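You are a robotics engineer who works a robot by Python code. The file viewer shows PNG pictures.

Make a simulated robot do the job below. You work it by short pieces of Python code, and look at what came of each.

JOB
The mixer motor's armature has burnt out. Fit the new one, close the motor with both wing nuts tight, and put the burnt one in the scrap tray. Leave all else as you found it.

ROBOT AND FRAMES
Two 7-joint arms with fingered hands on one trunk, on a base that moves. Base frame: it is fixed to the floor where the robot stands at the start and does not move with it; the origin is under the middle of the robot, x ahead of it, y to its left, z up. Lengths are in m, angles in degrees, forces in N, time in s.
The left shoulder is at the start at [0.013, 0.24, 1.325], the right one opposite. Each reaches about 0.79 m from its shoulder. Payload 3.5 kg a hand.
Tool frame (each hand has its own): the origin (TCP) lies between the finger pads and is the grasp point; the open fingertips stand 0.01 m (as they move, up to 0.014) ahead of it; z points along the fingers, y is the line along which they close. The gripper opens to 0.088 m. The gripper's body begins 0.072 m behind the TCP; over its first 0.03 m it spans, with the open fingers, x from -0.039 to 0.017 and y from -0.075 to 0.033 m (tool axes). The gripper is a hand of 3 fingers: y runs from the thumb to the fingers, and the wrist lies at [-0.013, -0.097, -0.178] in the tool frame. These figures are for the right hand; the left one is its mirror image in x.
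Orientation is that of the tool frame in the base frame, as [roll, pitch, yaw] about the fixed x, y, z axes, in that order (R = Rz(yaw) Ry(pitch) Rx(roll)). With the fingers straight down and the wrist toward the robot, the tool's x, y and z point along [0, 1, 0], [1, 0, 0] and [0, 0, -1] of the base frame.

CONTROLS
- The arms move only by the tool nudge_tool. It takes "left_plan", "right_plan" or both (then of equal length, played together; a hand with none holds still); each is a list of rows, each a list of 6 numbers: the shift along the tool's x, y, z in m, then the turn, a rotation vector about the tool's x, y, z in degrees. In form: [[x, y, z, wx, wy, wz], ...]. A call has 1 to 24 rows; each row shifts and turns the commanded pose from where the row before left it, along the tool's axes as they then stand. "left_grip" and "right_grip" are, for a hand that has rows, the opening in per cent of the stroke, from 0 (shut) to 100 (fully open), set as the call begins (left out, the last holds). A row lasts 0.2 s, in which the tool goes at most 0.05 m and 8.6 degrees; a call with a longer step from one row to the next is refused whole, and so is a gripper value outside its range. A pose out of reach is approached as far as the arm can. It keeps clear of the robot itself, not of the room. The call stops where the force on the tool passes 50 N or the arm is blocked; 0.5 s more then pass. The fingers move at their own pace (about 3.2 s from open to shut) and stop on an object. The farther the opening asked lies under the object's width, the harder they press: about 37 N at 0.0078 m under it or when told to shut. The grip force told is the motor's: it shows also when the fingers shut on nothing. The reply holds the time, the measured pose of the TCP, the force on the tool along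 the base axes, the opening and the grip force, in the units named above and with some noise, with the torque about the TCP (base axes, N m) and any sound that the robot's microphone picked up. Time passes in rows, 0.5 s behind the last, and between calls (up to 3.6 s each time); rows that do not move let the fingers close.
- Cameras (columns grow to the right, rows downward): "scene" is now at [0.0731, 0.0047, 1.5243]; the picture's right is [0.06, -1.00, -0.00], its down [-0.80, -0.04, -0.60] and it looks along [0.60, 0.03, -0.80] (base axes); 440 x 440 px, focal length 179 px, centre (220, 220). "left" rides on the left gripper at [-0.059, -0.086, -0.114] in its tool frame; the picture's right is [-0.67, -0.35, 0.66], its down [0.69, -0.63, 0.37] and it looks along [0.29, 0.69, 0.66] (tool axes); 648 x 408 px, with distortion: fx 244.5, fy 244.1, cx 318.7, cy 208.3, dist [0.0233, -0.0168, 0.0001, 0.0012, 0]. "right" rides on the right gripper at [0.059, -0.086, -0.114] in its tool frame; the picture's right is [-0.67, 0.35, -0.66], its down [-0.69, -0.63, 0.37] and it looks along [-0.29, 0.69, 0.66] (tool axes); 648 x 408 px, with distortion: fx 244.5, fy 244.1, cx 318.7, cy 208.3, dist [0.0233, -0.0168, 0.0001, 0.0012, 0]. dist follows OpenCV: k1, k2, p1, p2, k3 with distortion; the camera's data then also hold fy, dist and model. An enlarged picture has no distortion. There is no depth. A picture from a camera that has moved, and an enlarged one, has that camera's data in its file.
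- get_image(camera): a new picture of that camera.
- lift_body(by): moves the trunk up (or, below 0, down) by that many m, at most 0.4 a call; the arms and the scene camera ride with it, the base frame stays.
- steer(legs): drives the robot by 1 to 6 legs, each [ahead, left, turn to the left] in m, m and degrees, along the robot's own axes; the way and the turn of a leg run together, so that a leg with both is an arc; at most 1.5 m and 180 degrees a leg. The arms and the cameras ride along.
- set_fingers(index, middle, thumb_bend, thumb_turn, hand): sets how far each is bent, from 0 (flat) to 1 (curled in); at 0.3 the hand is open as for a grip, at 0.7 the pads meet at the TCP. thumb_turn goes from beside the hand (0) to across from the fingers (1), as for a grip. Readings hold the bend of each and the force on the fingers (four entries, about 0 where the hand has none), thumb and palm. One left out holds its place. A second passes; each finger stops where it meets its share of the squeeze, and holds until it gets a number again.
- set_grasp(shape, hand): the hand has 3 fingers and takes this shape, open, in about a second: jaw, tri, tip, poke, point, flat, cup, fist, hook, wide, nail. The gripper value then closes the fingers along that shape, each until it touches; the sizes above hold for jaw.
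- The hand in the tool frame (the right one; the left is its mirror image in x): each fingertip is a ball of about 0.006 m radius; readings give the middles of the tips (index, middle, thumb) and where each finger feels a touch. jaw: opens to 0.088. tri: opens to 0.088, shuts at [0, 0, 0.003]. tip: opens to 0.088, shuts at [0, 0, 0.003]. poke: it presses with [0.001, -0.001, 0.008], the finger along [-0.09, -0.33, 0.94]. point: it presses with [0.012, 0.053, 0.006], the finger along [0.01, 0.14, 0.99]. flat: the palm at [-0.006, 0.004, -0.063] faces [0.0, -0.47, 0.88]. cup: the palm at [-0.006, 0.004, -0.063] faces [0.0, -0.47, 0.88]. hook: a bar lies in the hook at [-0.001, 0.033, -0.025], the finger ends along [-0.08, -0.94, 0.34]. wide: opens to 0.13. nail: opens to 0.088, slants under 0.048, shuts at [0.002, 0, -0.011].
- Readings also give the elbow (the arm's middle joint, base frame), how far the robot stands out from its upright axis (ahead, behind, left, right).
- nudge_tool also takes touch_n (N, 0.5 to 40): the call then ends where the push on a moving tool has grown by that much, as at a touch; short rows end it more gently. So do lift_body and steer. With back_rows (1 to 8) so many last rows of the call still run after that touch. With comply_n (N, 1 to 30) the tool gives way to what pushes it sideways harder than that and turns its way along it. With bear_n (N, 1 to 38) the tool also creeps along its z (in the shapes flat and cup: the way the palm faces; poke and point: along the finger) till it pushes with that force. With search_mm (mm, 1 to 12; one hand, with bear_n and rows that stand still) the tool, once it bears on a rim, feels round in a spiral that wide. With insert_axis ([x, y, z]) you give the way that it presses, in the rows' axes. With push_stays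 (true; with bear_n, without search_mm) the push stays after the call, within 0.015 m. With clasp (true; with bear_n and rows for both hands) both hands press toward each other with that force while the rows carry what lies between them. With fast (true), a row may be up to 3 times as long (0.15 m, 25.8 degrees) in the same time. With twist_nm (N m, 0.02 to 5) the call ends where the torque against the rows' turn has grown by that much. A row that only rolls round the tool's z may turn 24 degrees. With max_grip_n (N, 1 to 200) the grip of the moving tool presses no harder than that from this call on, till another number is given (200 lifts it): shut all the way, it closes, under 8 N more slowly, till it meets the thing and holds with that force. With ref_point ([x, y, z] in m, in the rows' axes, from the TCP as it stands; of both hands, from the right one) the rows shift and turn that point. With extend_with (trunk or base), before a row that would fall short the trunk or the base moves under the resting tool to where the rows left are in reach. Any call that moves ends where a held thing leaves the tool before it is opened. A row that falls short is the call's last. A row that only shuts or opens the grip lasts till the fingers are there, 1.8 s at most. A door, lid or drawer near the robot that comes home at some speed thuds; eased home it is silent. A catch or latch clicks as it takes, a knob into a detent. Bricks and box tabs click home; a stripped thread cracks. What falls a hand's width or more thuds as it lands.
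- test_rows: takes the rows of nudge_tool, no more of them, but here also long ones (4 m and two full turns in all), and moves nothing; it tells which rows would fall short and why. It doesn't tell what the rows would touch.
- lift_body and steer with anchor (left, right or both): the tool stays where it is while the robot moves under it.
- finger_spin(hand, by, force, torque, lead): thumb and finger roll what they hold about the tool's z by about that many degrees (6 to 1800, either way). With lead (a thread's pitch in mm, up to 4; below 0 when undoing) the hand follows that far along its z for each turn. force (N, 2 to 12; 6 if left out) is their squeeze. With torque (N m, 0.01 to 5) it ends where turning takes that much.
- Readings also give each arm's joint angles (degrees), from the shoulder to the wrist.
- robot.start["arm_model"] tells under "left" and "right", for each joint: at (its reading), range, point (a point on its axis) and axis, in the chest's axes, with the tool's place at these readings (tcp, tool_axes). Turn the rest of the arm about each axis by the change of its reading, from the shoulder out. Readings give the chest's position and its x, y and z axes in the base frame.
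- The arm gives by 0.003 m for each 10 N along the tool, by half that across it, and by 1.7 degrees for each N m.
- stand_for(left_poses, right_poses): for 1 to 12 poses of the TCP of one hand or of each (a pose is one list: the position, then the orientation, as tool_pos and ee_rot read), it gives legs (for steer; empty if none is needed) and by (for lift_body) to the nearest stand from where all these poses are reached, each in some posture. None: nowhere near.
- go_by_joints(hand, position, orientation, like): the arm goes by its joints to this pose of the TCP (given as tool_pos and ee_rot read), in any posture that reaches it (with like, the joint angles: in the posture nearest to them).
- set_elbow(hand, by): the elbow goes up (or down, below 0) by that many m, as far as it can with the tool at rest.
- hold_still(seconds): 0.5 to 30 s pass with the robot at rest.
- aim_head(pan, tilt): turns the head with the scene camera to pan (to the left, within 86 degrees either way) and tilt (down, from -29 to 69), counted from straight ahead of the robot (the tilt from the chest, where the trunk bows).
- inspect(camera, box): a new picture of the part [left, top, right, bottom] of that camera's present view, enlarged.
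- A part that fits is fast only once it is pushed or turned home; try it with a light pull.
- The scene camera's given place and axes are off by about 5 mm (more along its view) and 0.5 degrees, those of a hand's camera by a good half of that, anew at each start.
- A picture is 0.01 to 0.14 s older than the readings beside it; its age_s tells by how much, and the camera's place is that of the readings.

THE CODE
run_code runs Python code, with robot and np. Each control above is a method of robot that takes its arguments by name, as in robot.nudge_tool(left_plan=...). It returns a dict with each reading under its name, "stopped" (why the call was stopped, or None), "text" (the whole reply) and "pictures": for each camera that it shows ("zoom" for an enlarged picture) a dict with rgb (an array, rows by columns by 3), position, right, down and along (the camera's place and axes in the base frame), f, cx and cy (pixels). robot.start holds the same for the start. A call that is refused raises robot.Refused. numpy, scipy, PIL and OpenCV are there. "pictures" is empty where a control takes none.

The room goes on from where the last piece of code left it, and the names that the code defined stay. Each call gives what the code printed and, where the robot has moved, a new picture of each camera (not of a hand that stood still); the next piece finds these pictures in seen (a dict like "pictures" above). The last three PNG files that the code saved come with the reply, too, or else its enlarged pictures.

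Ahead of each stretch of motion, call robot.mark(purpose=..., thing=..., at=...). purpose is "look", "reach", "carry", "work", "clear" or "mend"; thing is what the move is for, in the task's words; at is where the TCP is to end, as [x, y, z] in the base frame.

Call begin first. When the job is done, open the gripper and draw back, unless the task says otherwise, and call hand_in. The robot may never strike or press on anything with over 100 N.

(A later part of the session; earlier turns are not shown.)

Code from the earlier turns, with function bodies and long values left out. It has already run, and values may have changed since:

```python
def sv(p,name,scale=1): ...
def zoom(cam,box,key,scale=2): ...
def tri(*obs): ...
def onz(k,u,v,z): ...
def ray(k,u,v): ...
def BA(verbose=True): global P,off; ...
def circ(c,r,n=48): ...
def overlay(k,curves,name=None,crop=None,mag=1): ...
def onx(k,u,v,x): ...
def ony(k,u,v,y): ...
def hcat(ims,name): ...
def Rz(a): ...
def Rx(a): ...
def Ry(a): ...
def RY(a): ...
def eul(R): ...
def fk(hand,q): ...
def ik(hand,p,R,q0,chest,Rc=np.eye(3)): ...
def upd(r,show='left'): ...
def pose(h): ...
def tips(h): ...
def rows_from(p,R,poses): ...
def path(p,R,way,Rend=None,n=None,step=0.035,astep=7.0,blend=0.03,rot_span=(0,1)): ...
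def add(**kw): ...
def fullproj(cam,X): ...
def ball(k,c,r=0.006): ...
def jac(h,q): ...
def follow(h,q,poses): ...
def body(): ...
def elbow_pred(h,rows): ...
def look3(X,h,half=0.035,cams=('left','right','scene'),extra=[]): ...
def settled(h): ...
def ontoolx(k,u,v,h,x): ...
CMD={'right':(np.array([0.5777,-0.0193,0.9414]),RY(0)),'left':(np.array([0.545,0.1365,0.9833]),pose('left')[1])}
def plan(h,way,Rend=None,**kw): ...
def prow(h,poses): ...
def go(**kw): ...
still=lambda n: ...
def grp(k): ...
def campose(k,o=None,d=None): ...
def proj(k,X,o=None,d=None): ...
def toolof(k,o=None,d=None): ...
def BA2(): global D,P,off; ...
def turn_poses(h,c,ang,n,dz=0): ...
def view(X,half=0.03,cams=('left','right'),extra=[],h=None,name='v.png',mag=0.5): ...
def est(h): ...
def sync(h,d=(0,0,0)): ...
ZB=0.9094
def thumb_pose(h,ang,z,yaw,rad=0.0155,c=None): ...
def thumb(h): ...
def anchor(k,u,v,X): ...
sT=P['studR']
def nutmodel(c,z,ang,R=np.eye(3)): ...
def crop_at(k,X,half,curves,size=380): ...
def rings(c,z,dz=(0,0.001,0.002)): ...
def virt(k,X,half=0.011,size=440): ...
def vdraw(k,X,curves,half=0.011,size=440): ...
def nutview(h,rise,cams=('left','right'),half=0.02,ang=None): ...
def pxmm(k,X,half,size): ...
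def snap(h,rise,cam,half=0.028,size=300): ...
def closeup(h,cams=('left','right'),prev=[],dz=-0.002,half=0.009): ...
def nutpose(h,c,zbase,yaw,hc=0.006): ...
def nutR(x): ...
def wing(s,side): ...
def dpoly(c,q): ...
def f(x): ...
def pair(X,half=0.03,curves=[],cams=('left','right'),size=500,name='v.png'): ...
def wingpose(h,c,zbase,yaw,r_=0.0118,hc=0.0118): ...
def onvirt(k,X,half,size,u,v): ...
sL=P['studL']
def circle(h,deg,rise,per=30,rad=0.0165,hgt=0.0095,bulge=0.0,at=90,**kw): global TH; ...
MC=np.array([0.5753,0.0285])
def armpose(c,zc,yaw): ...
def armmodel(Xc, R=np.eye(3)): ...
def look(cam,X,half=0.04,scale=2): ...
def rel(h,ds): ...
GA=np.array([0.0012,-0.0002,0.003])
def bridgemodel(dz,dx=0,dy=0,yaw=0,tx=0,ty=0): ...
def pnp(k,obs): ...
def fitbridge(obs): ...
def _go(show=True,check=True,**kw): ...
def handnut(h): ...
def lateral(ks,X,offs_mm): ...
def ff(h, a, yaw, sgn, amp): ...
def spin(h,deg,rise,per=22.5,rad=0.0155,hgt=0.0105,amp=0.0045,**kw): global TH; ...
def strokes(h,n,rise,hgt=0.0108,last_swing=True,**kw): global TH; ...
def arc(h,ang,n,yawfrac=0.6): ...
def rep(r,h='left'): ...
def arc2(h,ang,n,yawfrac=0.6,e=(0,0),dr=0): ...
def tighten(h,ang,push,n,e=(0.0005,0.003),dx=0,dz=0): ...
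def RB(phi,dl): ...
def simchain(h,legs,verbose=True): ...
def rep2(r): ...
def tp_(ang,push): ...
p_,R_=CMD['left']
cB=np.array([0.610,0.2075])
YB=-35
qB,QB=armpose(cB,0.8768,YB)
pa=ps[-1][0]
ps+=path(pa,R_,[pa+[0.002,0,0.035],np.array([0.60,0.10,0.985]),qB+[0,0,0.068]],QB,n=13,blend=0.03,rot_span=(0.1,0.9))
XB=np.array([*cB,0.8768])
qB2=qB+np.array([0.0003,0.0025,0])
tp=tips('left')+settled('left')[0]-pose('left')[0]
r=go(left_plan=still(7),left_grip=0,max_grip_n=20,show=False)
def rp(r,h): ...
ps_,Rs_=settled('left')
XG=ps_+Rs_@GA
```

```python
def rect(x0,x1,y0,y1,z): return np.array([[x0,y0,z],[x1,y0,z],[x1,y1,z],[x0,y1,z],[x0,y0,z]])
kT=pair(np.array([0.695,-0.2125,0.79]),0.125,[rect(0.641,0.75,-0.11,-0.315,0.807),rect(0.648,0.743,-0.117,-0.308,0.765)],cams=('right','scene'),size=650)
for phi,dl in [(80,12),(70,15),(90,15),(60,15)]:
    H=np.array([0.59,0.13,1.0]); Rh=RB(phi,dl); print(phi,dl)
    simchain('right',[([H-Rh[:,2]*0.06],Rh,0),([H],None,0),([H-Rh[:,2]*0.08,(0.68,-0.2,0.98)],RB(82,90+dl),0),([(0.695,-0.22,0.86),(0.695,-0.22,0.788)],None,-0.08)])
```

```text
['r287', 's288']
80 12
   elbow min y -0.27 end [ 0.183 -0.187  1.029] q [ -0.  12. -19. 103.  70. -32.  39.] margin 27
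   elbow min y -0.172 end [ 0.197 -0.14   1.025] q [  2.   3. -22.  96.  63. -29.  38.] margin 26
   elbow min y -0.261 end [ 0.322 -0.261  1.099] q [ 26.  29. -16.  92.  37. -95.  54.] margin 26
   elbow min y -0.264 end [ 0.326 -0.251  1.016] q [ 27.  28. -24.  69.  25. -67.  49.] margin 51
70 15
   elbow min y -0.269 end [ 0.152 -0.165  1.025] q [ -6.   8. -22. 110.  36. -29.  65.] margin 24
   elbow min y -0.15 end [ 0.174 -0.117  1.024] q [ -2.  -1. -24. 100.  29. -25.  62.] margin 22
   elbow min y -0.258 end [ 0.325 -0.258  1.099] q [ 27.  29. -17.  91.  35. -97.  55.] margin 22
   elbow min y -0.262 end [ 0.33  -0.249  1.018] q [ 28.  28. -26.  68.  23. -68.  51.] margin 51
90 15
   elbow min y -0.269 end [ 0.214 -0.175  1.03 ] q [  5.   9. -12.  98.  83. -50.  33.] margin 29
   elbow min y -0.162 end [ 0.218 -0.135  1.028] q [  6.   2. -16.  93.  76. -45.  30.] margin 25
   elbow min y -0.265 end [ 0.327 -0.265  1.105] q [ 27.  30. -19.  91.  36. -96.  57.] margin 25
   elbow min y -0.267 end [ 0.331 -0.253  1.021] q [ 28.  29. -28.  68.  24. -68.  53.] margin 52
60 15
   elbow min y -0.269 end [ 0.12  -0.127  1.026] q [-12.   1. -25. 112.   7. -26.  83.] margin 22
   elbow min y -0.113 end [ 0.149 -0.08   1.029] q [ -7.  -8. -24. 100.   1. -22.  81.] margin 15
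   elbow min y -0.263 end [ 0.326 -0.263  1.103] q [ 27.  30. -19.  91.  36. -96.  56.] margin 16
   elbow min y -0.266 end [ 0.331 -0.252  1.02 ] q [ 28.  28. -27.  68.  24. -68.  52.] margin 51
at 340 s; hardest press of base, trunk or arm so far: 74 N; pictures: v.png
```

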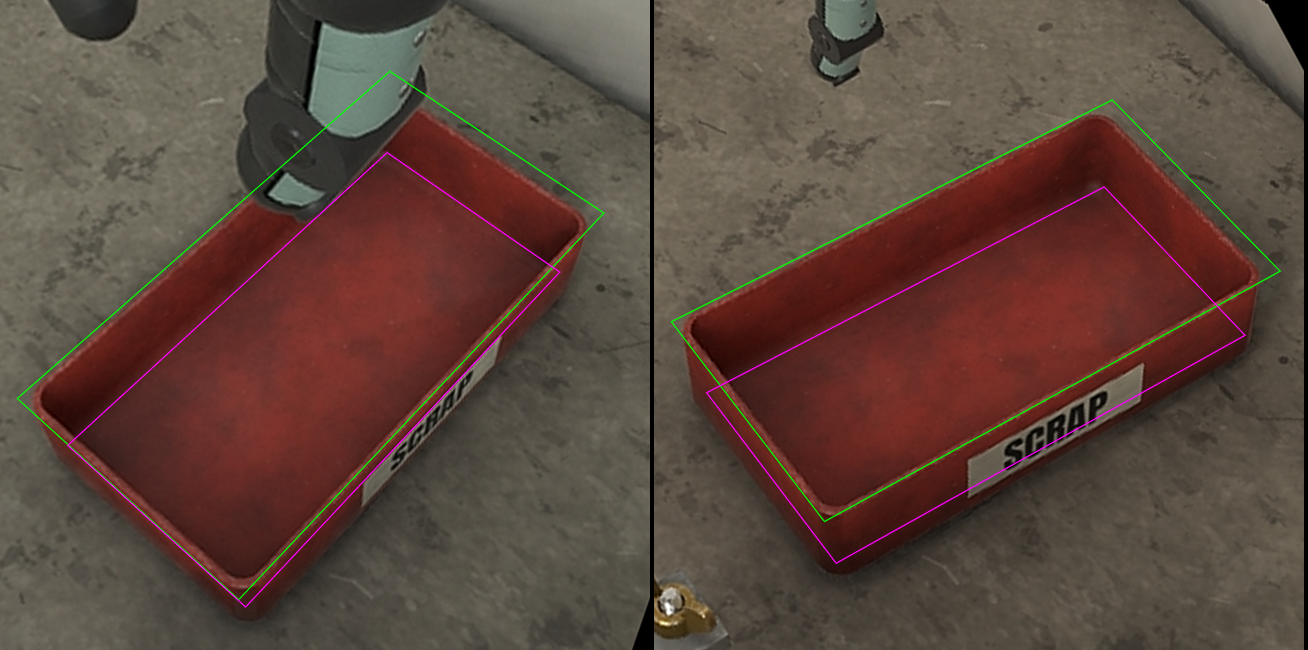

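```python
H=np.array([0.59,0.125,1.0]); Rh=RB(90,15)
robot.mark(purpose='carry',thing='burnt armature',at=(H+[0,0,0.05]).tolist())
upd(robot.set_grasp(shape='jaw',hand='right'),None); sync('right')
p_,R_=CMD['left']
ps=[(p_+[0,0,z],R_) for z in (0.003,0.009,0.018,0.030)]
pL=H+[0,0,0.0505]
rest=path(ps[-1][0],R_,[np.array([p_[0],p_[1],1.0]),pL],n=13,blend=0.05)
# keep the speed from the lift: resample the rest evenly, easing out only
Q_=np.array([ps[-1][0]]+[a for a,b in rest]); L_=np.r_[0,np.cumsum(np.linalg.norm(np.diff(Q_,axis=0),axis=1))]
w=np.array([0.8,1,1,1,1,1,1,1,0.85,0.65,0.4,0.18]); s_=np.cumsum(w)/w.sum()*L_[-1]
ps+=[(np.array([np.interp(u,L_,Q_[:,i]) for i in range(3)]),R_) for u in s_]
rowsL=prow('left',ps)
rowsR=plan('right',[H-Rh[:,2]*0.065],Rh,n=len(rowsL))
print(np.linalg.norm(np.array(rowsR)[:,3:],axis=1).max(), np.linalg.norm(np.array(rowsL)[:,:3],axis=1).round(3))
r=go(left_plan=rowsL,right_plan=rowsR,right_grip=85,show=False); rp(r,'left'); rp(r,'right'); body()
ps_,Rs_=settled('left'); XG=ps_+Rs_@GA; XC=XG-[0,0,0.0475]; print(XC)
kH=pair(XC,0.08,armmodel(XG),cams=('left','right','scene'),size=500)
```

```text
5.963652589031763 [0.003 0.006 0.009 0.012 0.015 0.018 0.018 0.018 0.018 0.018 0.018 0.018
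 0.016 0.012 0.007 0.003]
t 345.1 None F [0.4, -0.4, -8.4] None T [-0.04, -0.01, 0.0] open 0.0156 grip 19.5 ff [12.4, 7.4, 0.1, 0.0, 17.8, 0.0] 
  tips [[-0.0035, 0.0144, 0.0034], [0.0098, 0.0135, 0.003], [0.0001, -0.0155, 0.0022]] touch [[-0.0032, 0.0115, 0.0028], [0.009, 0.0111, 0.0032], [0.0009, -0.0121, 0.0017]] err [ 0.8 -1.4  0.9]
t 345.1 None F [0.2, 0.1, 0.1] None T [0.04, 0.0, -0.01] open 0.0759 grip 0.1 ff [0.0, 0.0, 0.0, 0.0, 0.0, 0.0] 
  tips [[0.0049, 0.0427, 0.0035], [-0.0098, 0.0428, 0.0029], [0.0003, -0.0439, 0.0027]] touch None err [1.6 0.4 0. ]
  elbows [0.2152, -0.1903, 1.0339] [0.4264, 0.4614, 1.2109] base [0.1484, 0.1095, 0.0] right edge y -0.252 chest [0.1234, 0.1084, 1.3236]
[0.5915 0.1252 1.0013]
['l289', 'r290', 's291']
at 345 s; hardest press of base, trunk or arm so far: 74 N; pictures: scene, right, left, v.png
```

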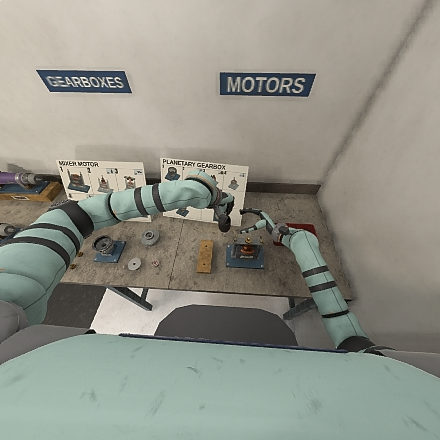

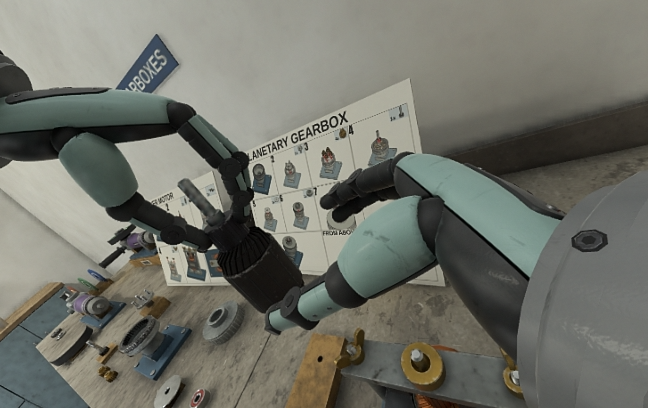

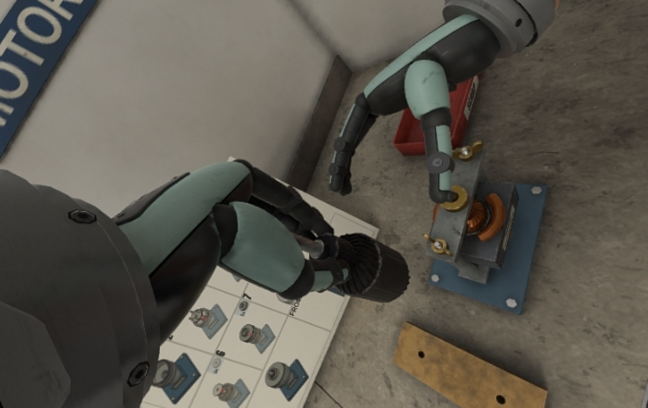

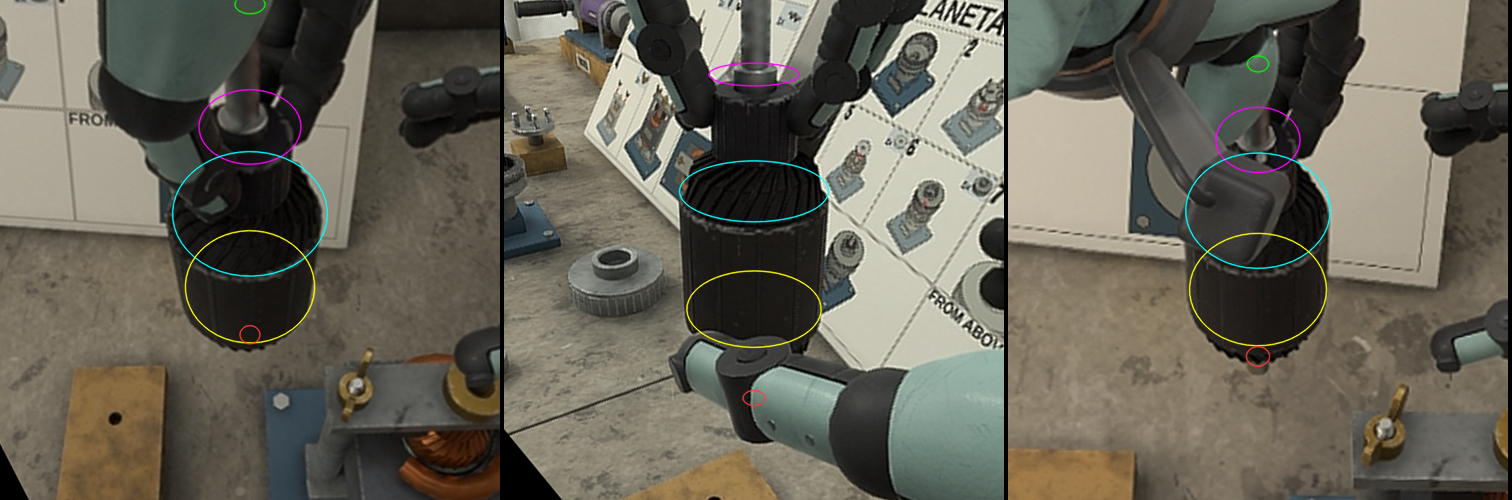

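```python
XA=XC+np.array([0.0003,0.0008,-0.0005]); qR=XA-Rh@np.array([0,-0.0004,0.0005])-(est('right')-CMD['right'][0])
robot.mark(purpose='reach',thing='burnt armature',at=qR.tolist())
r=go(right_plan=plan('right',[qR],n=6),right_grip=72,show=False); rp(r,'left'); rp(r,'right'); body()
pr_,Rr_=settled('right'); XR=pr_+Rr_@np.array([0,-0.0004,0.0005]); print(XR-XA)
tp=tips('right')+pr_-pose('right')[0]
kH=pair(XR,0.06,armmodel(XR+[0,0,0.045])[1:4]+[np.array([tp[0],tp[2],tp[1]])],cams=('left','right','scene'),size=500)
```

```text
t 346.9 None F [0.0, 0.9, -7.5] None T [0.01, 0.02, 0.0] open 0.0156 grip 19.7 ff [12.4, 7.6, 0.0, 0.1, 17.8, 0.0] 
  tips [[-0.0035, 0.0144, 0.0034], [0.0098, 0.0135, 0.003], [0.0001, -0.0155, 0.0022]] touch [[-0.0034, 0.0113, 0.003], [0.0084, 0.011, 0.0027], [0.0005, -0.0123, 0.0016]] err [ 0.8 -1.5  0.7]
t 346.9 None F [-0.3, -0.7, 0.3] None T [0.03, 0.03, 0.01] open 0.0619 grip 0.1 ff [0.0, 0.0, 0.0, 0.0, 0.0, 0.0] 
  tips [[0.0042, 0.0369, 0.0026], [-0.0094, 0.0365, 0.0024], [0.0004, -0.0379, 0.0022]] touch None err [ 0.6 -0.3  0.2]
  elbows [0.2392, -0.1861, 1.0387] [0.4264, 0.4614, 1.2109] base [0.1484, 0.1095, 0.0] right edge y -0.253 chest [0.1235, 0.1084, 1.3237]
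[-0.0017 -0.0014 -0.0002]
['l292', 'r293', 's294']
at 347 s; hardest press of base, trunk or arm so far: 74 N; pictures: scene, right, v.png
```

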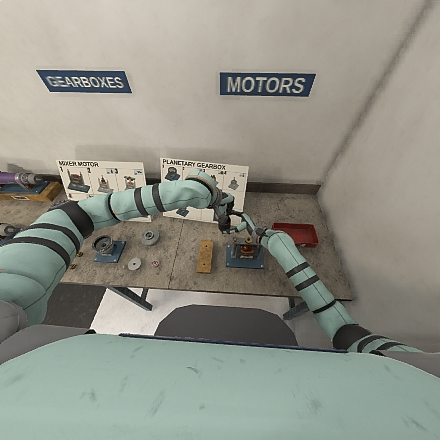

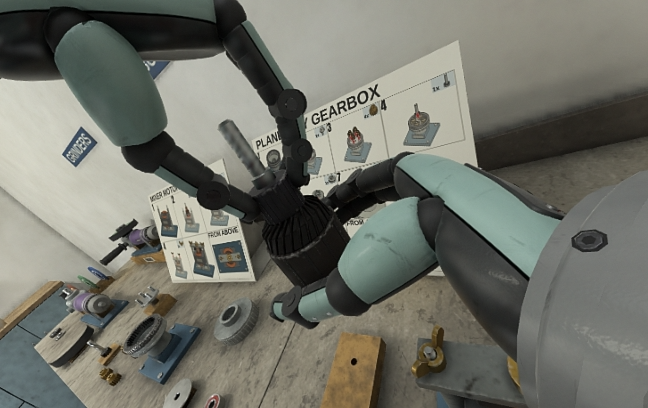

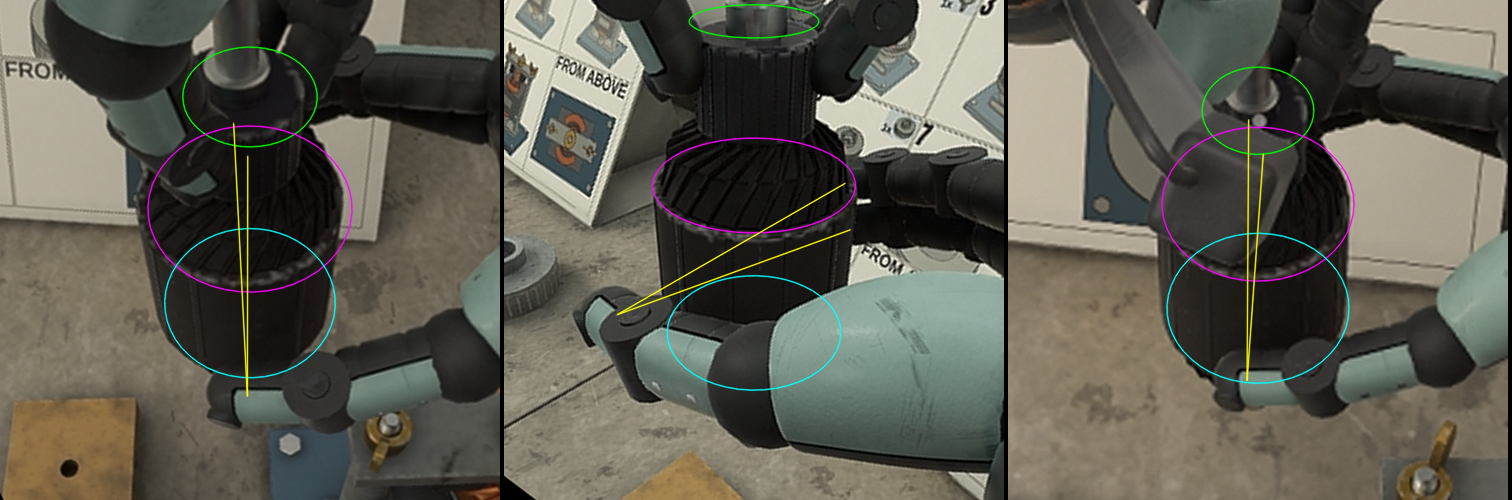

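```python
r=go(right_plan=rel('right',[(0.0012,0.002,0)])+still(6),right_grip=0,max_grip_n=28,show=False); rp(r,'left'); rp(r,'right')
pr_,Rr_=settled('right'); XR=pr_+Rr_@np.array([0,-0.0004,0.0005]); print(XR-XA)
tp=tips('right')+pr_-pose('right')[0]
kH=pair(XR,0.06,armmodel(XR+[0,0,0.045])[1:4]+[np.array([tp[0],tp[2],tp[1]])],cams=('left','right','scene'),size=500)
```

```text
t 348.8 None F [1.4, 0.6, -8.3] [0.2, -0.13, -8.05] T [-0.03, -0.01, 0.06] open 0.016 grip 20.2 ff [11.5, 7.6, 0.1, 0.1, 17.6, 0.0] 
  tips [[-0.0046, 0.0134, 0.0035], [0.0097, 0.0139, 0.0034], [0.002, -0.0154, 0.002]] touch [[-0.004, 0.011, 0.0032], [0.0087, 0.0108, 0.0028], [0.0009, -0.0126, 0.0019]] err [ 1.1 -1.4  0.6]
t 348.8 None F [-0.4, 0.3, 0.9] [-0.37, 0.4, -0.28] T [-0.01, -0.05, -0.07] open 0.033 grip 27.8 ff [16.1, 9.7, 0.0, 0.0, 28.0, 0.0] 
  tips [[0.0034, 0.023, 0.0025], [-0.009, 0.0232, 0.0036], [0.0001, -0.0258, 0.0014]] touch [[0.0046, 0.0203, 0.0032], [-0.0089, 0.0209, 0.0022], [-0.0003, -0.0225, 0.0022]] err [1.7 0.1 0.7]
[0.0008 0.0023 0.0002]
['l295', 'r296', 's297']
at 349 s; hardest press of base, trunk or arm so far: 74 N; pictures: scene, right, v.png
```

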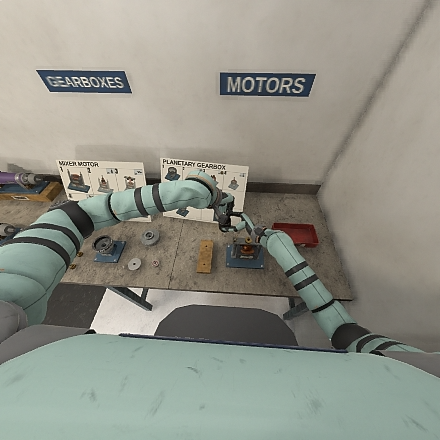

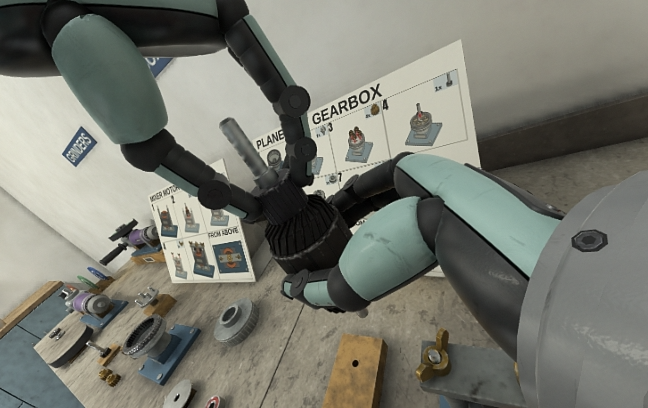

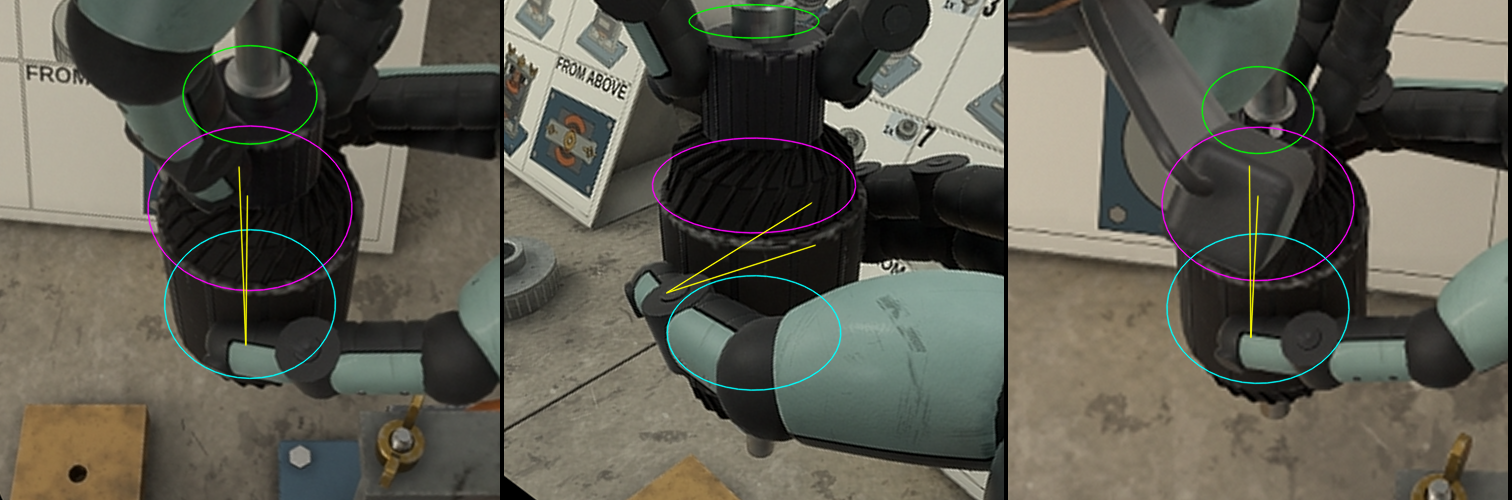

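```python
robot.mark(purpose='clear',thing='burnt armature',at=(CMD['left'][0]+[0,0.0,0.06]).tolist())
r=go(left_plan=still(4)+rel('left',[(0,0,0.006),(0,0,0.014),(0,0,0.02),(0,0.003,0.016),(0,0.004,0.008)]),left_grip=60,show=False); rp(r,'left'); rp(r,'right')
pr_,Rr_=settled('right'); XR=pr_+Rr_@np.array([0,-0.0004,-0.0025])
tp=tips('right')+pr_-pose('right')[0]
kH=pair(XR,0.1,armmodel(XR+[0,0,0.043]),cams=('left','right','scene'),size=500)
```

```text
t 352.1 None F [0.1, -0.8, 0.9] None T [0.0, 0.0, 0.0] open 0.0521 grip 0.0 ff [0.0, 0.0, 0.0, 0.0, 0.0, 0.0] 
  tips [[-0.0065, 0.032, 0.0043], [0.0103, 0.0323, 0.0034], [0.0001, -0.033, 0.0031]] touch None err [ 1.5  1.  -0.6]
t 352.1 None F [0.6, -0.5, -1.6] None T [0.03, -0.03, 0.0] open 0.0317 grip 27.9 ff [16.5, 9.5, 0.0, 0.0, 26.1, 0.1] 
  tips [[0.0034, 0.023, 0.0025], [-0.009, 0.0232, 0.0036], [0.0001, -0.0258, 0.0014]] touch [[0.0036, 0.0204, 0.0016], [-0.0098, 0.0212, 0.0029], [0.0003, -0.023, 0.0021]] err [ 0.5  0.2 -1.1]
['l298', 'r299', 's300']
at 352 s; hardest press of base, trunk or arm so far: 74 N; pictures: scene, left, v.png
```

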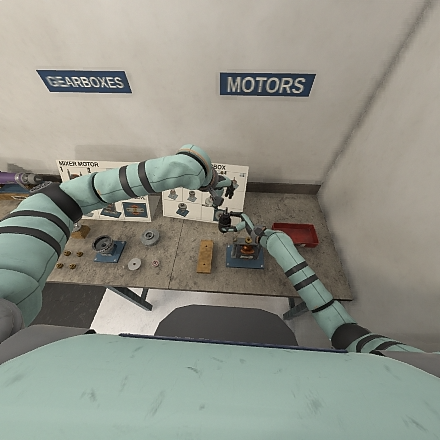

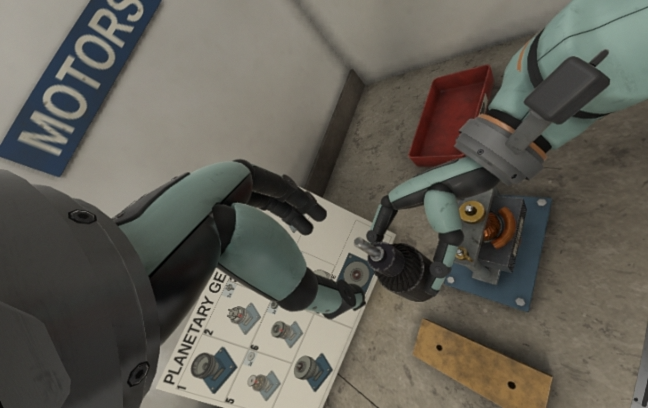

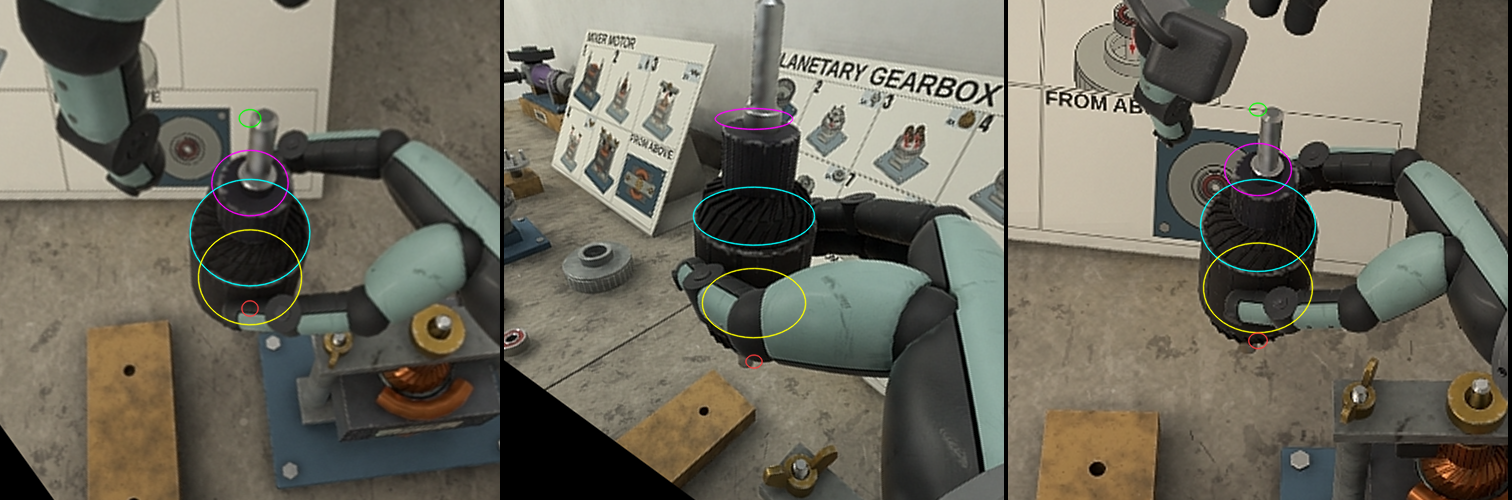

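```python
print(robot.start['left_tool_pos'],robot.start['left_ee_rot'],robot.start['right_tool_pos'],robot.start['right_ee_rot'])
RT=RB(84,108); qT=np.array([0.693,-0.221,0.93])
rowsR=plan('right',[np.array([0.63,0.04,1.03]),np.array([0.688,-0.19,0.99]),qT],RT,n=19,blend=0.07,rot_span=(0.02,0.85))
rowsL=plan('left',[CMD['left'][0]+[-0.015,0.06,0.025],np.array([0.53,0.35,1.12])],RY(-20),n=12,blend=0.05)+still(7)
print(np.linalg.norm(np.array(rowsR)[:,3:],axis=1).max(), np.linalg.norm(np.array(rowsR)[:,:3],axis=1).max())
print(elbow_pred('right',rowsR)[0][:,1].round(3))
down=RT.T@np.array([0,0,-0.145])
print(robot.test_rows(right_plan=rowsR+[[*(down/4),0,0,0]]*4)['text'])
print(robot.test_rows(right_plan=rowsR,left_plan=rowsL)['text'])
```

```text
[0.3772, 0.1488, 0.9847] [-179.7, 0.0, 90.0] [0.391, -0.1026, 1.0535] [-179.9, 0.0, 90.0]
7.545382403424466 0.026817982838714394
[-0.186 -0.192 -0.2   -0.211 -0.225 -0.239 -0.252 -0.262 -0.271 -0.277
 -0.282 -0.285 -0.286 -0.286 -0.287 -0.29  -0.29  -0.29  -0.29 ]
every row is in reach
right fingertips at the last pose, as now bent (base frame): [[0.716, -0.22, 0.779], [0.716, -0.233, 0.783], [0.667, -0.219, 0.782]]
every row is in reach
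left fingertips at the last pose, as now bent (base frame): [[0.557, 0.333, 1.115], [0.562, 0.348, 1.116], [0.498, 0.36, 1.116]]
right fingertips at the last pose, as now bent (base frame): [[0.717, -0.221, 0.925], [0.716, -0.234, 0.929], [0.668, -0.22, 0.927]]
at 352 s; hardest press of base, trunk or arm so far: 74 N; pictures: scene
```

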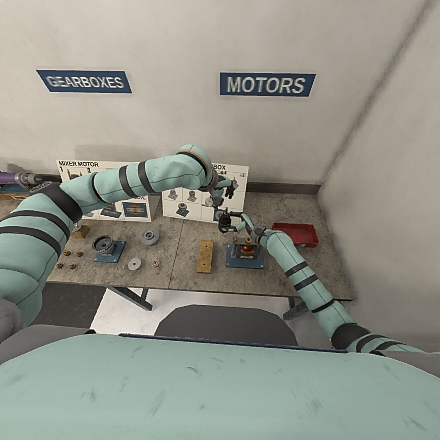

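```python
for phi in (84,80,76):
  for span in [(0.02,0.85),(0.0,0.6),(0.15,1.0),(0.3,1.0)]:
    RT=RB(phi,108); qT=np.array([0.693,-0.219,0.90])
    rowsR=plan('right',[np.array([0.63,0.04,1.03]),np.array([0.688,-0.19,0.99]),qT],RT,n=22,blend=0.07,rot_span=span)
    down=RT.T@np.array([0,0,-0.112])
    e,q=elbow_pred('right',rowsR+[[*(down/4),0,0,0]]*4)
    print(phi,span,np.linalg.norm(np.array(rowsR)[:,3:],axis=1).max().round(1),e[:,1].min().round(3),e[-1].round(3),q.round())
```

```text
84 (0.02, 0.85) 6.6 -0.292 [ 0.359 -0.221  1.111] [ 36.  25. -46.  44.  17. -48.  60.]
84 (0.0, 0.6) 9.1 -0.286 [ 0.36  -0.222  1.112] [ 36.  26. -47.  44.  18. -48.  60.]
84 (0.15, 1.0) 6.4 -0.322 [ 0.36  -0.222  1.113] [ 36.  26. -48.  44.  18. -48.  61.]
84 (0.3, 1.0) 7.8 -0.332 [ 0.362 -0.224  1.115] [ 37.  26. -50.  44.  19. -48.  62.]
80 (0.02, 0.85) 6.6 -0.287 [ 0.364 -0.215  1.113] [ 37.  24. -47.  42.  17. -51.  65.]
80 (0.0, 0.6) 9.1 -0.279 [ 0.364 -0.215  1.113] [ 37.  24. -47.  42.  18. -51.  65.]
80 (0.15, 1.0) 6.4 -0.319 [ 0.365 -0.216  1.115] [ 37.  25. -49.  42.  18. -51.  66.]
80 (0.3, 1.0) 7.8 -0.331 [ 0.367 -0.217  1.117] [ 38.  25. -51.  43.  20. -51.  67.]
76 (0.02, 0.85) 6.6 -0.281 [ 0.369 -0.207  1.115] [ 38.  23. -48.  40.  18. -53.  69.]
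76 (0.0, 0.6) 9.1 -0.273 [ 0.369 -0.207  1.115] [ 38.  23. -48.  40.  18. -53.  69.]
76 (0.15, 1.0) 6.5 -0.317 [ 0.371 -0.209  1.117] [ 39.  24. -50.  40.  19. -53.  70.]
76 (0.3, 1.0) 7.8 -0.33 [ 0.373 -0.21   1.119] [ 39.  24. -52.  40.  21. -53.  71.]
at 352 s; hardest press of base, trunk or arm so far: 74 N; pictures: none, as the robot has not moved
```

```python
for phi in (84,81):
  for way in [[(0.66,0.04,1.02),(0.70,-0.15,0.96)],[(0.67,0.06,1.02),(0.705,-0.11,0.96)]]:
    RT=RB(phi,108); qT=np.array([0.693,-0.217,0.855])
    rowsR=plan('right',[np.array(w) for w in way]+[qT],RT,n=22,blend=0.07,rot_span=(0,0.68))
    down=RT.T@np.array([0,0,-0.067])
    e,q=elbow_pred('right',rowsR+[[*(down/4),0,0,0]]*4)
    print(phi,np.linalg.norm(np.array(rowsR)[:,3:],axis=1).max().round(1),e[:,1].min().round(3),e[-1].round(3),q.round())
ax_t=Rh.T@np.array([0,-0.05,1.]); ax_t/=np.linalg.norm(ax_t)
for p_,R_ in path(*CMD['right'],[np.array(w) for w in way]+[qT],RT,n=22,blend=0.07,rot_span=(0,0.68)):
    print(p_.round(3),'tip',(p_-0.067*R_@ax_t).round(3),'top',(p_+0.086*R_@ax_t).round(3),'wrist',(p_+R_@[-0.013,-0.097,-0.178]).round(3),'cam',(p_+R_@[0.059,-0.086,-0.114]).round(3))
```

```text
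84 8.0 -0.263 [ 0.359 -0.22   1.111] [ 36.  25. -46.  44.  17. -48.  60.]
84 8.0 -0.261 [ 0.359 -0.22   1.111] [ 36.  25. -46.  44.  17. -48.  60.]
81 8.0 -0.258 [ 0.362 -0.215  1.112] [ 37.  24. -47.  43.  17. -50.  63.]
81 8.0 -0.257 [ 0.362 -0.215  1.112] [ 36.  24. -46.  43.  17. -50.  63.]
[0.595 0.125 1.002] tip [0.594 0.127 0.935] top [0.595 0.122 1.088] wrist [ 0.497 -0.05   1.039] cam [0.509 0.032 1.09 ]
[0.601 0.119 1.003] tip [0.6   0.118 0.936] top [0.601 0.121 1.089] wrist [ 0.503 -0.053  1.049] cam [0.515 0.031 1.096]
[0.61  0.111 1.005] tip [0.609 0.106 0.939] top [0.611 0.119 1.091] wrist [ 0.512 -0.057  1.063] cam [0.524 0.03  1.105]
[0.623 0.1   1.009] tip [0.622 0.088 0.943] top [0.625 0.116 1.093] wrist [ 0.524 -0.061  1.083] cam [0.537 0.03  1.116]
[0.639 0.086 1.012] tip [0.637 0.066 0.948] top [0.642 0.111 1.094] wrist [ 0.54  -0.064  1.107] cam [0.554 0.029 1.128]
[0.655 0.066 1.013] tip [0.652 0.038 0.953] top [0.659 0.103 1.091] wrist [ 0.555 -0.068  1.129] cam [0.571 0.028 1.137]
[0.667 0.045 1.011] tip [0.663 0.008 0.955] top [0.672 0.092 1.082] wrist [ 0.567 -0.071  1.145] cam [0.584 0.024 1.139]
[0.676 0.022 1.005] tip [ 0.671 -0.022  0.955] top [0.683 0.079 1.07 ] wrist [ 0.577 -0.073  1.155] cam [0.594 0.021 1.136]
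[ 0.683 -0.001  0.998] tip [ 0.677 -0.052  0.955] top [0.69  0.064 1.054] wrist [ 0.584 -0.073  1.161] cam [0.602 0.017 1.129]
[ 0.687 -0.025  0.99 ] tip [ 0.68  -0.081  0.954] top [0.696 0.047 1.036] wrist [ 0.59  -0.072  1.162] cam [0.609 0.012 1.118]
[ 0.692 -0.048  0.982] tip [ 0.684 -0.108  0.954] top [0.702 0.03  1.017] wrist [ 0.596 -0.07   1.16 ] cam [0.615 0.007 1.104]
[ 0.696 -0.071  0.973] tip [ 0.687 -0.134  0.954] top [0.708 0.011 0.997] wrist [ 0.602 -0.067  1.153] cam [0.621 0.002 1.087]
[ 0.699 -0.093  0.961] tip [ 0.689 -0.159  0.951] top [ 0.712 -0.009  0.974] wrist [ 0.607 -0.063  1.14 ] cam [ 0.626 -0.005  1.065]
[ 0.701 -0.114  0.948] tip [ 0.69  -0.181  0.948] top [ 0.714 -0.029  0.949] wrist [ 0.611 -0.059  1.122] cam [ 0.63  -0.012  1.039]
[ 0.701 -0.135  0.933] tip [ 0.69  -0.201  0.934] top [ 0.714 -0.05   0.933] wrist [ 0.612 -0.077  1.107] cam [ 0.63  -0.031  1.024]
[ 0.7   -0.154  0.917] tip [ 0.69  -0.22   0.917] top [ 0.713 -0.069  0.917] wrist [ 0.611 -0.096  1.09 ] cam [ 0.629 -0.05   1.007]
[ 0.698 -0.172  0.9  ] tip [ 0.688 -0.238  0.9  ] top [ 0.712 -0.087  0.899] wrist [ 0.609 -0.114  1.073] cam [ 0.627 -0.068  0.99 ]
[ 0.696 -0.187  0.884] tip [ 0.686 -0.253  0.884] top [ 0.71  -0.102  0.884] wrist [ 0.607 -0.13   1.058] cam [ 0.626 -0.083  0.975]
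[ 0.695 -0.199  0.872] tip [ 0.684 -0.266  0.872] top [ 0.708 -0.115  0.872] wrist [ 0.606 -0.142  1.046] cam [ 0.624 -0.096  0.962]
[ 0.694 -0.209  0.863] tip [ 0.683 -0.275  0.863] top [ 0.707 -0.124  0.863] wrist [ 0.605 -0.151  1.037] cam [ 0.623 -0.105  0.953]
[ 0.693 -0.214  0.858] tip [ 0.683 -0.281  0.858] top [ 0.707 -0.129  0.857] wrist [ 0.604 -0.157  1.031] cam [ 0.623 -0.111  0.948]
[ 0.693 -0.217  0.855] tip [ 0.683 -0.283  0.855] top [ 0.706 -0.132  0.855] wrist [ 0.604 -0.16   1.028] cam [ 0.622 -0.113  0.945]
at 352 s; hardest press of base, trunk or arm so far: 74 N; pictures: none, as the robot has not moved
```

```python
RT=RB(84,108); qT=np.array([0.693,-0.218,0.855])
rowsR=plan('right',[np.array(w) for w in way]+[qT],RT,n=22,blend=0.07,rot_span=(0,0.68))
rowsL=plan('left',[CMD['left'][0]+[-0.015,0.06,0.02],np.array([0.53,0.32,1.10])],RY(-15),n=12,blend=0.05)+still(10)
robot.mark(purpose='carry',thing='burnt armature',at=[0.693,-0.218,0.786])
r=go(right_plan=rowsR,left_plan=rowsL,show=False); rp(r,'right'); body()
pr_,Rr_=settled('right'); XR=pr_+Rr_@np.array([0,-0.0004,-0.003])
def Rax(a):
    a=a/np.linalg.norm(a); u=np.cross(a,[0,0,1.]); u/=np.linalg.norm(u); return np.array([u,np.cross(a,u),a]).T
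a_=Rr_@ax_t; print(XR,a_)
kH=pair(XR-[0,0,0.02],0.14,armmodel(XR+0.043*a_,Rax(a_))+[rect(0.640,0.747,-0.111,-0.309,0.807)],cams=('right','scene'),size=650)
```

```text
t 357.0 None F [0.5, 0.5, -7.1] None T [0.02, 0.0, -0.01] open 0.0308 grip 27.9 ff [16.2, 12.0, 0.1, 0.0, 28.2, 0.0] 
  tips [[0.0073, 0.0233, 0.0026], [-0.0089, 0.0253, 0.0043], [-0.0031, -0.0263, 0.002]] touch [[0.0067, 0.0201, 0.003], [-0.0107, 0.0213, 0.0031], [-0.0031, -0.0232, 0.0018]] err [-1.  -0.1 -0.6]
  elbows [0.3418, -0.2615, 1.1131] [0.3108, 0.6152, 1.2861] base [0.1484, 0.1095, 0.0] right edge y -0.339 chest [0.1236, 0.1079, 1.3238]
[ 0.691  -0.2166  0.8575] [0.1052 0.9944 0.0071]
['r301', 's302']
at 357 s; hardest press of base, trunk or arm so far: 74 N; pictures: scene, right, left, v.png
```

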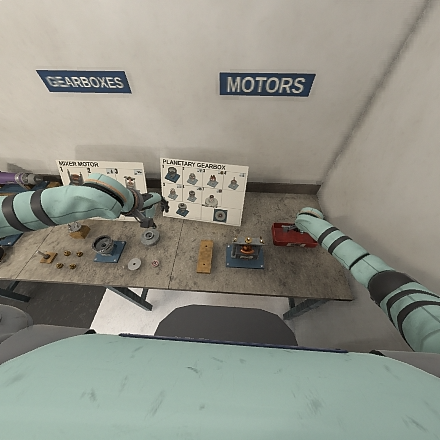

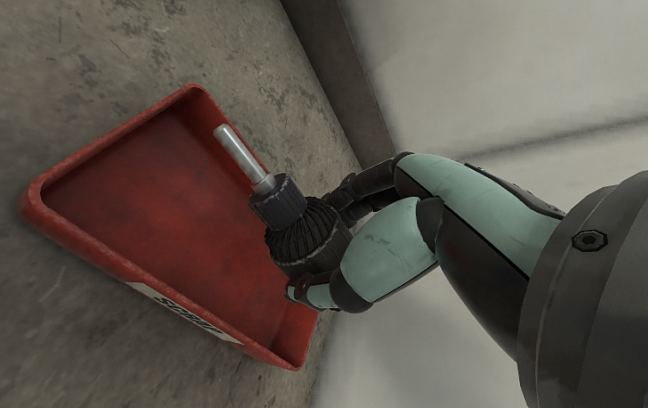

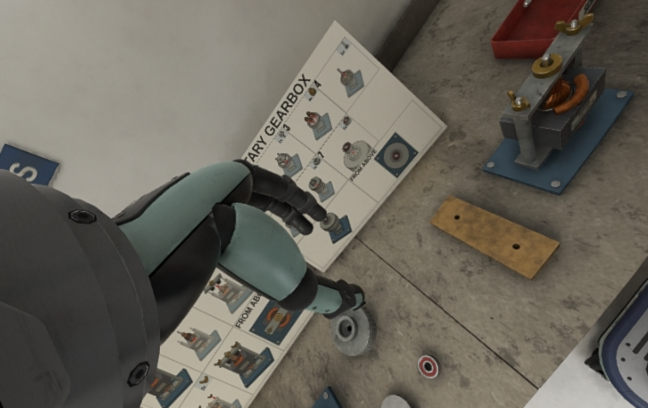

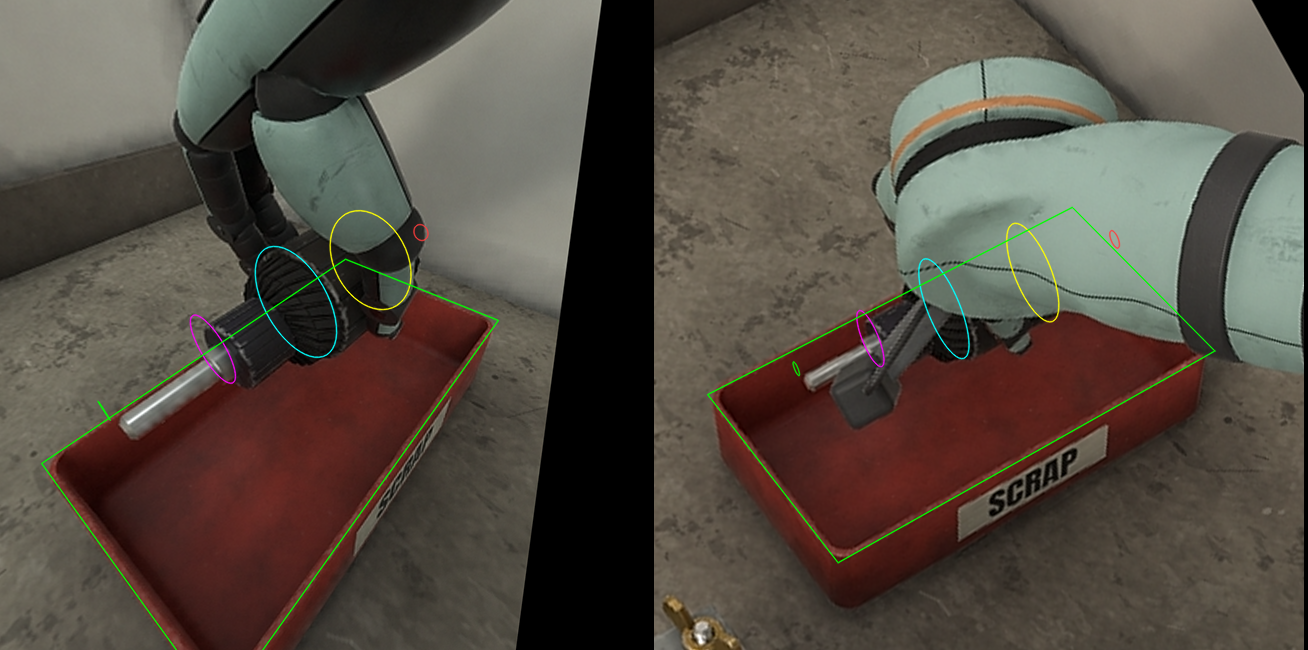

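```python
r=go(right_plan=plan('right',[CMD['right'][0]+[0.0015,0,-0.057]],n=5),show=False); rp(r,'right')
assert r['stopped'] is None and r['right_force'][2]<-4
r=go(right_plan=rel('right',[(0,0,-0.003)]*7),touch_n=4,show=False); rp(r,'right'); body()
pr_,Rr_=settled('right'); XR=pr_+Rr_@np.array([0,-0.0004,-0.003]); print(XR)
kH=pair(XR,0.13,[rect(0.640,0.747,-0.111,-0.309,0.807)],cams=('right','scene'),size=650)
```

```text
t 358.6 None F [0.0, 0.2, -7.5] None T [-0.02, -0.03, 0.01] open 0.031 grip 28.1 ff [16.7, 9.7, 0.0, 0.1, 26.2, 0.0] 
  tips [[0.0073, 0.0233, 0.0026], [-0.009, 0.0243, 0.0041], [0.0008, -0.0258, 0.0026]] touch [[0.0074, 0.0208, 0.0035], [-0.0092, 0.0211, 0.003], [0.0013, -0.0221, 0.0021]] err [ 0.8  1.5 -1.4]
t 360.3 stopped in row 6 (right hand): the force on the tool changed by as much as was asked; the commanded pose now lies on the row's line, as far along as the tool got F [0.2, -0.7, -6.4] None T [0.04, 0.0, 0.02] open 0.031 grip 27.8 ff [17.2, 9.0, 0.1, 0.0, 26.7, 0.0] 
  tips [[0.0039, 0.0234, 0.0034], [-0.0105, 0.0236, 0.0025], [0.0021, -0.0271, 0.0031]] touch [[0.0038, 0.0202, 0.0026], [-0.0099, 0.0196, 0.003], [0.0008, -0.0227, 0.0012]] err [0.6 0.3 0.3]
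  elbows [0.3611, -0.2208, 1.1079] [0.3108, 0.6152, 1.2861] base [0.1484, 0.1095, 0.0] right edge y -0.29 chest [0.1236, 0.1082, 1.3238]
[ 0.6955 -0.2155  0.7871]
['r303', 's304']
at 360 s; hardest press of base, trunk or arm so far: 74 N; pictures: scene, right, v.png
```

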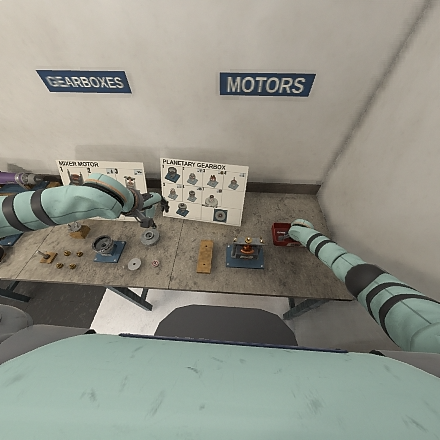

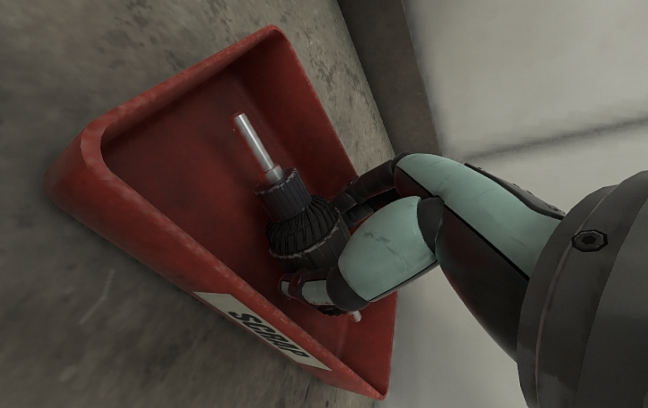

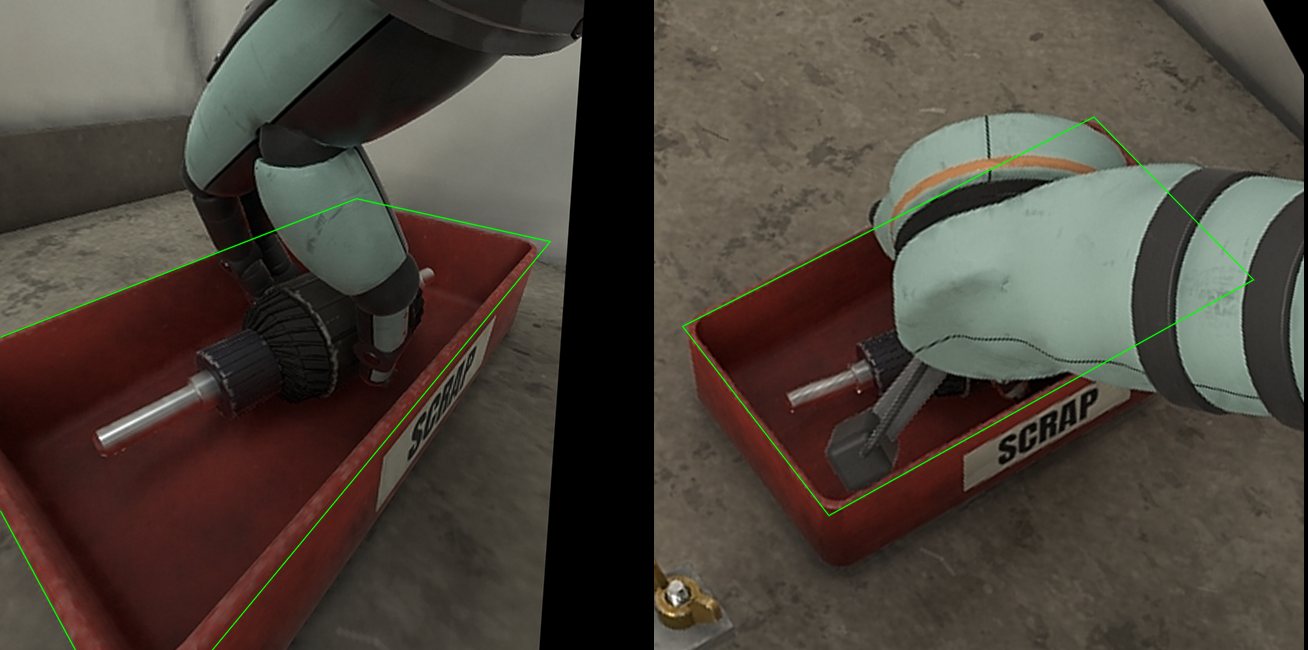

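```python
qE=np.array([0.63,-0.13,1.0])
robot.mark(purpose='clear',thing='burnt armature',at=qE.tolist())
p_,R_=CMD['right']; pa=p_+[0,0,-0.0015]
ps=[(pa,R_)]*5+path(pa,R_,[pa+[0,0.003,0.09],qE],RB(78,104),n=11,blend=0.04,rot_span=(0.35,1))
rows=prow('right',ps); print(elbow_pred('right',rows)[0][:,1].round(3))
r=go(right_plan=rows,right_grip=63,show=False); rp(r,'right'); body()
kH=pair(np.array([0.694,-0.21,0.785]),0.13,[rect(0.640,0.747,-0.111,-0.309,0.807)],cams=('right','scene'),size=650)
ks=pair(np.array([*MC[:2],0.87]),0.1,nutmodel(sL,ZB,-20)[2:]+nutmodel(sT,ZB,19)[2:],cams=('left','right','scene'),name='w.png')
```

```text
[-0.219 -0.219 -0.219 -0.219 -0.219 -0.226 -0.239 -0.254 -0.265 -0.271
 -0.272 -0.27  -0.265 -0.256 -0.248 -0.243]
t 363.9 None F [0.2, -0.9, 0.0] None T [-0.01, -0.03, 0.01] open 0.0558 grip 0.1 ff [0.0, 0.1, 0.1, 0.0, 0.0, 0.0] 
  tips [[0.0041, 0.034, 0.0031], [-0.0085, 0.0337, 0.0041], [0.0004, -0.0353, 0.0031]] touch None err [0.5 0.8 1.2]
  elbows [0.3197, -0.2386, 1.0872] [0.3108, 0.6152, 1.2861] base [0.1484, 0.1095, 0.0] right edge y -0.309 chest [0.1216, 0.1095, 1.3232]
['r305', 's306']
['l307', 'r308', 's309']
at 364 s; hardest press of base, trunk or arm so far: 74 N; pictures: scene, right, v.png, w.png
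```

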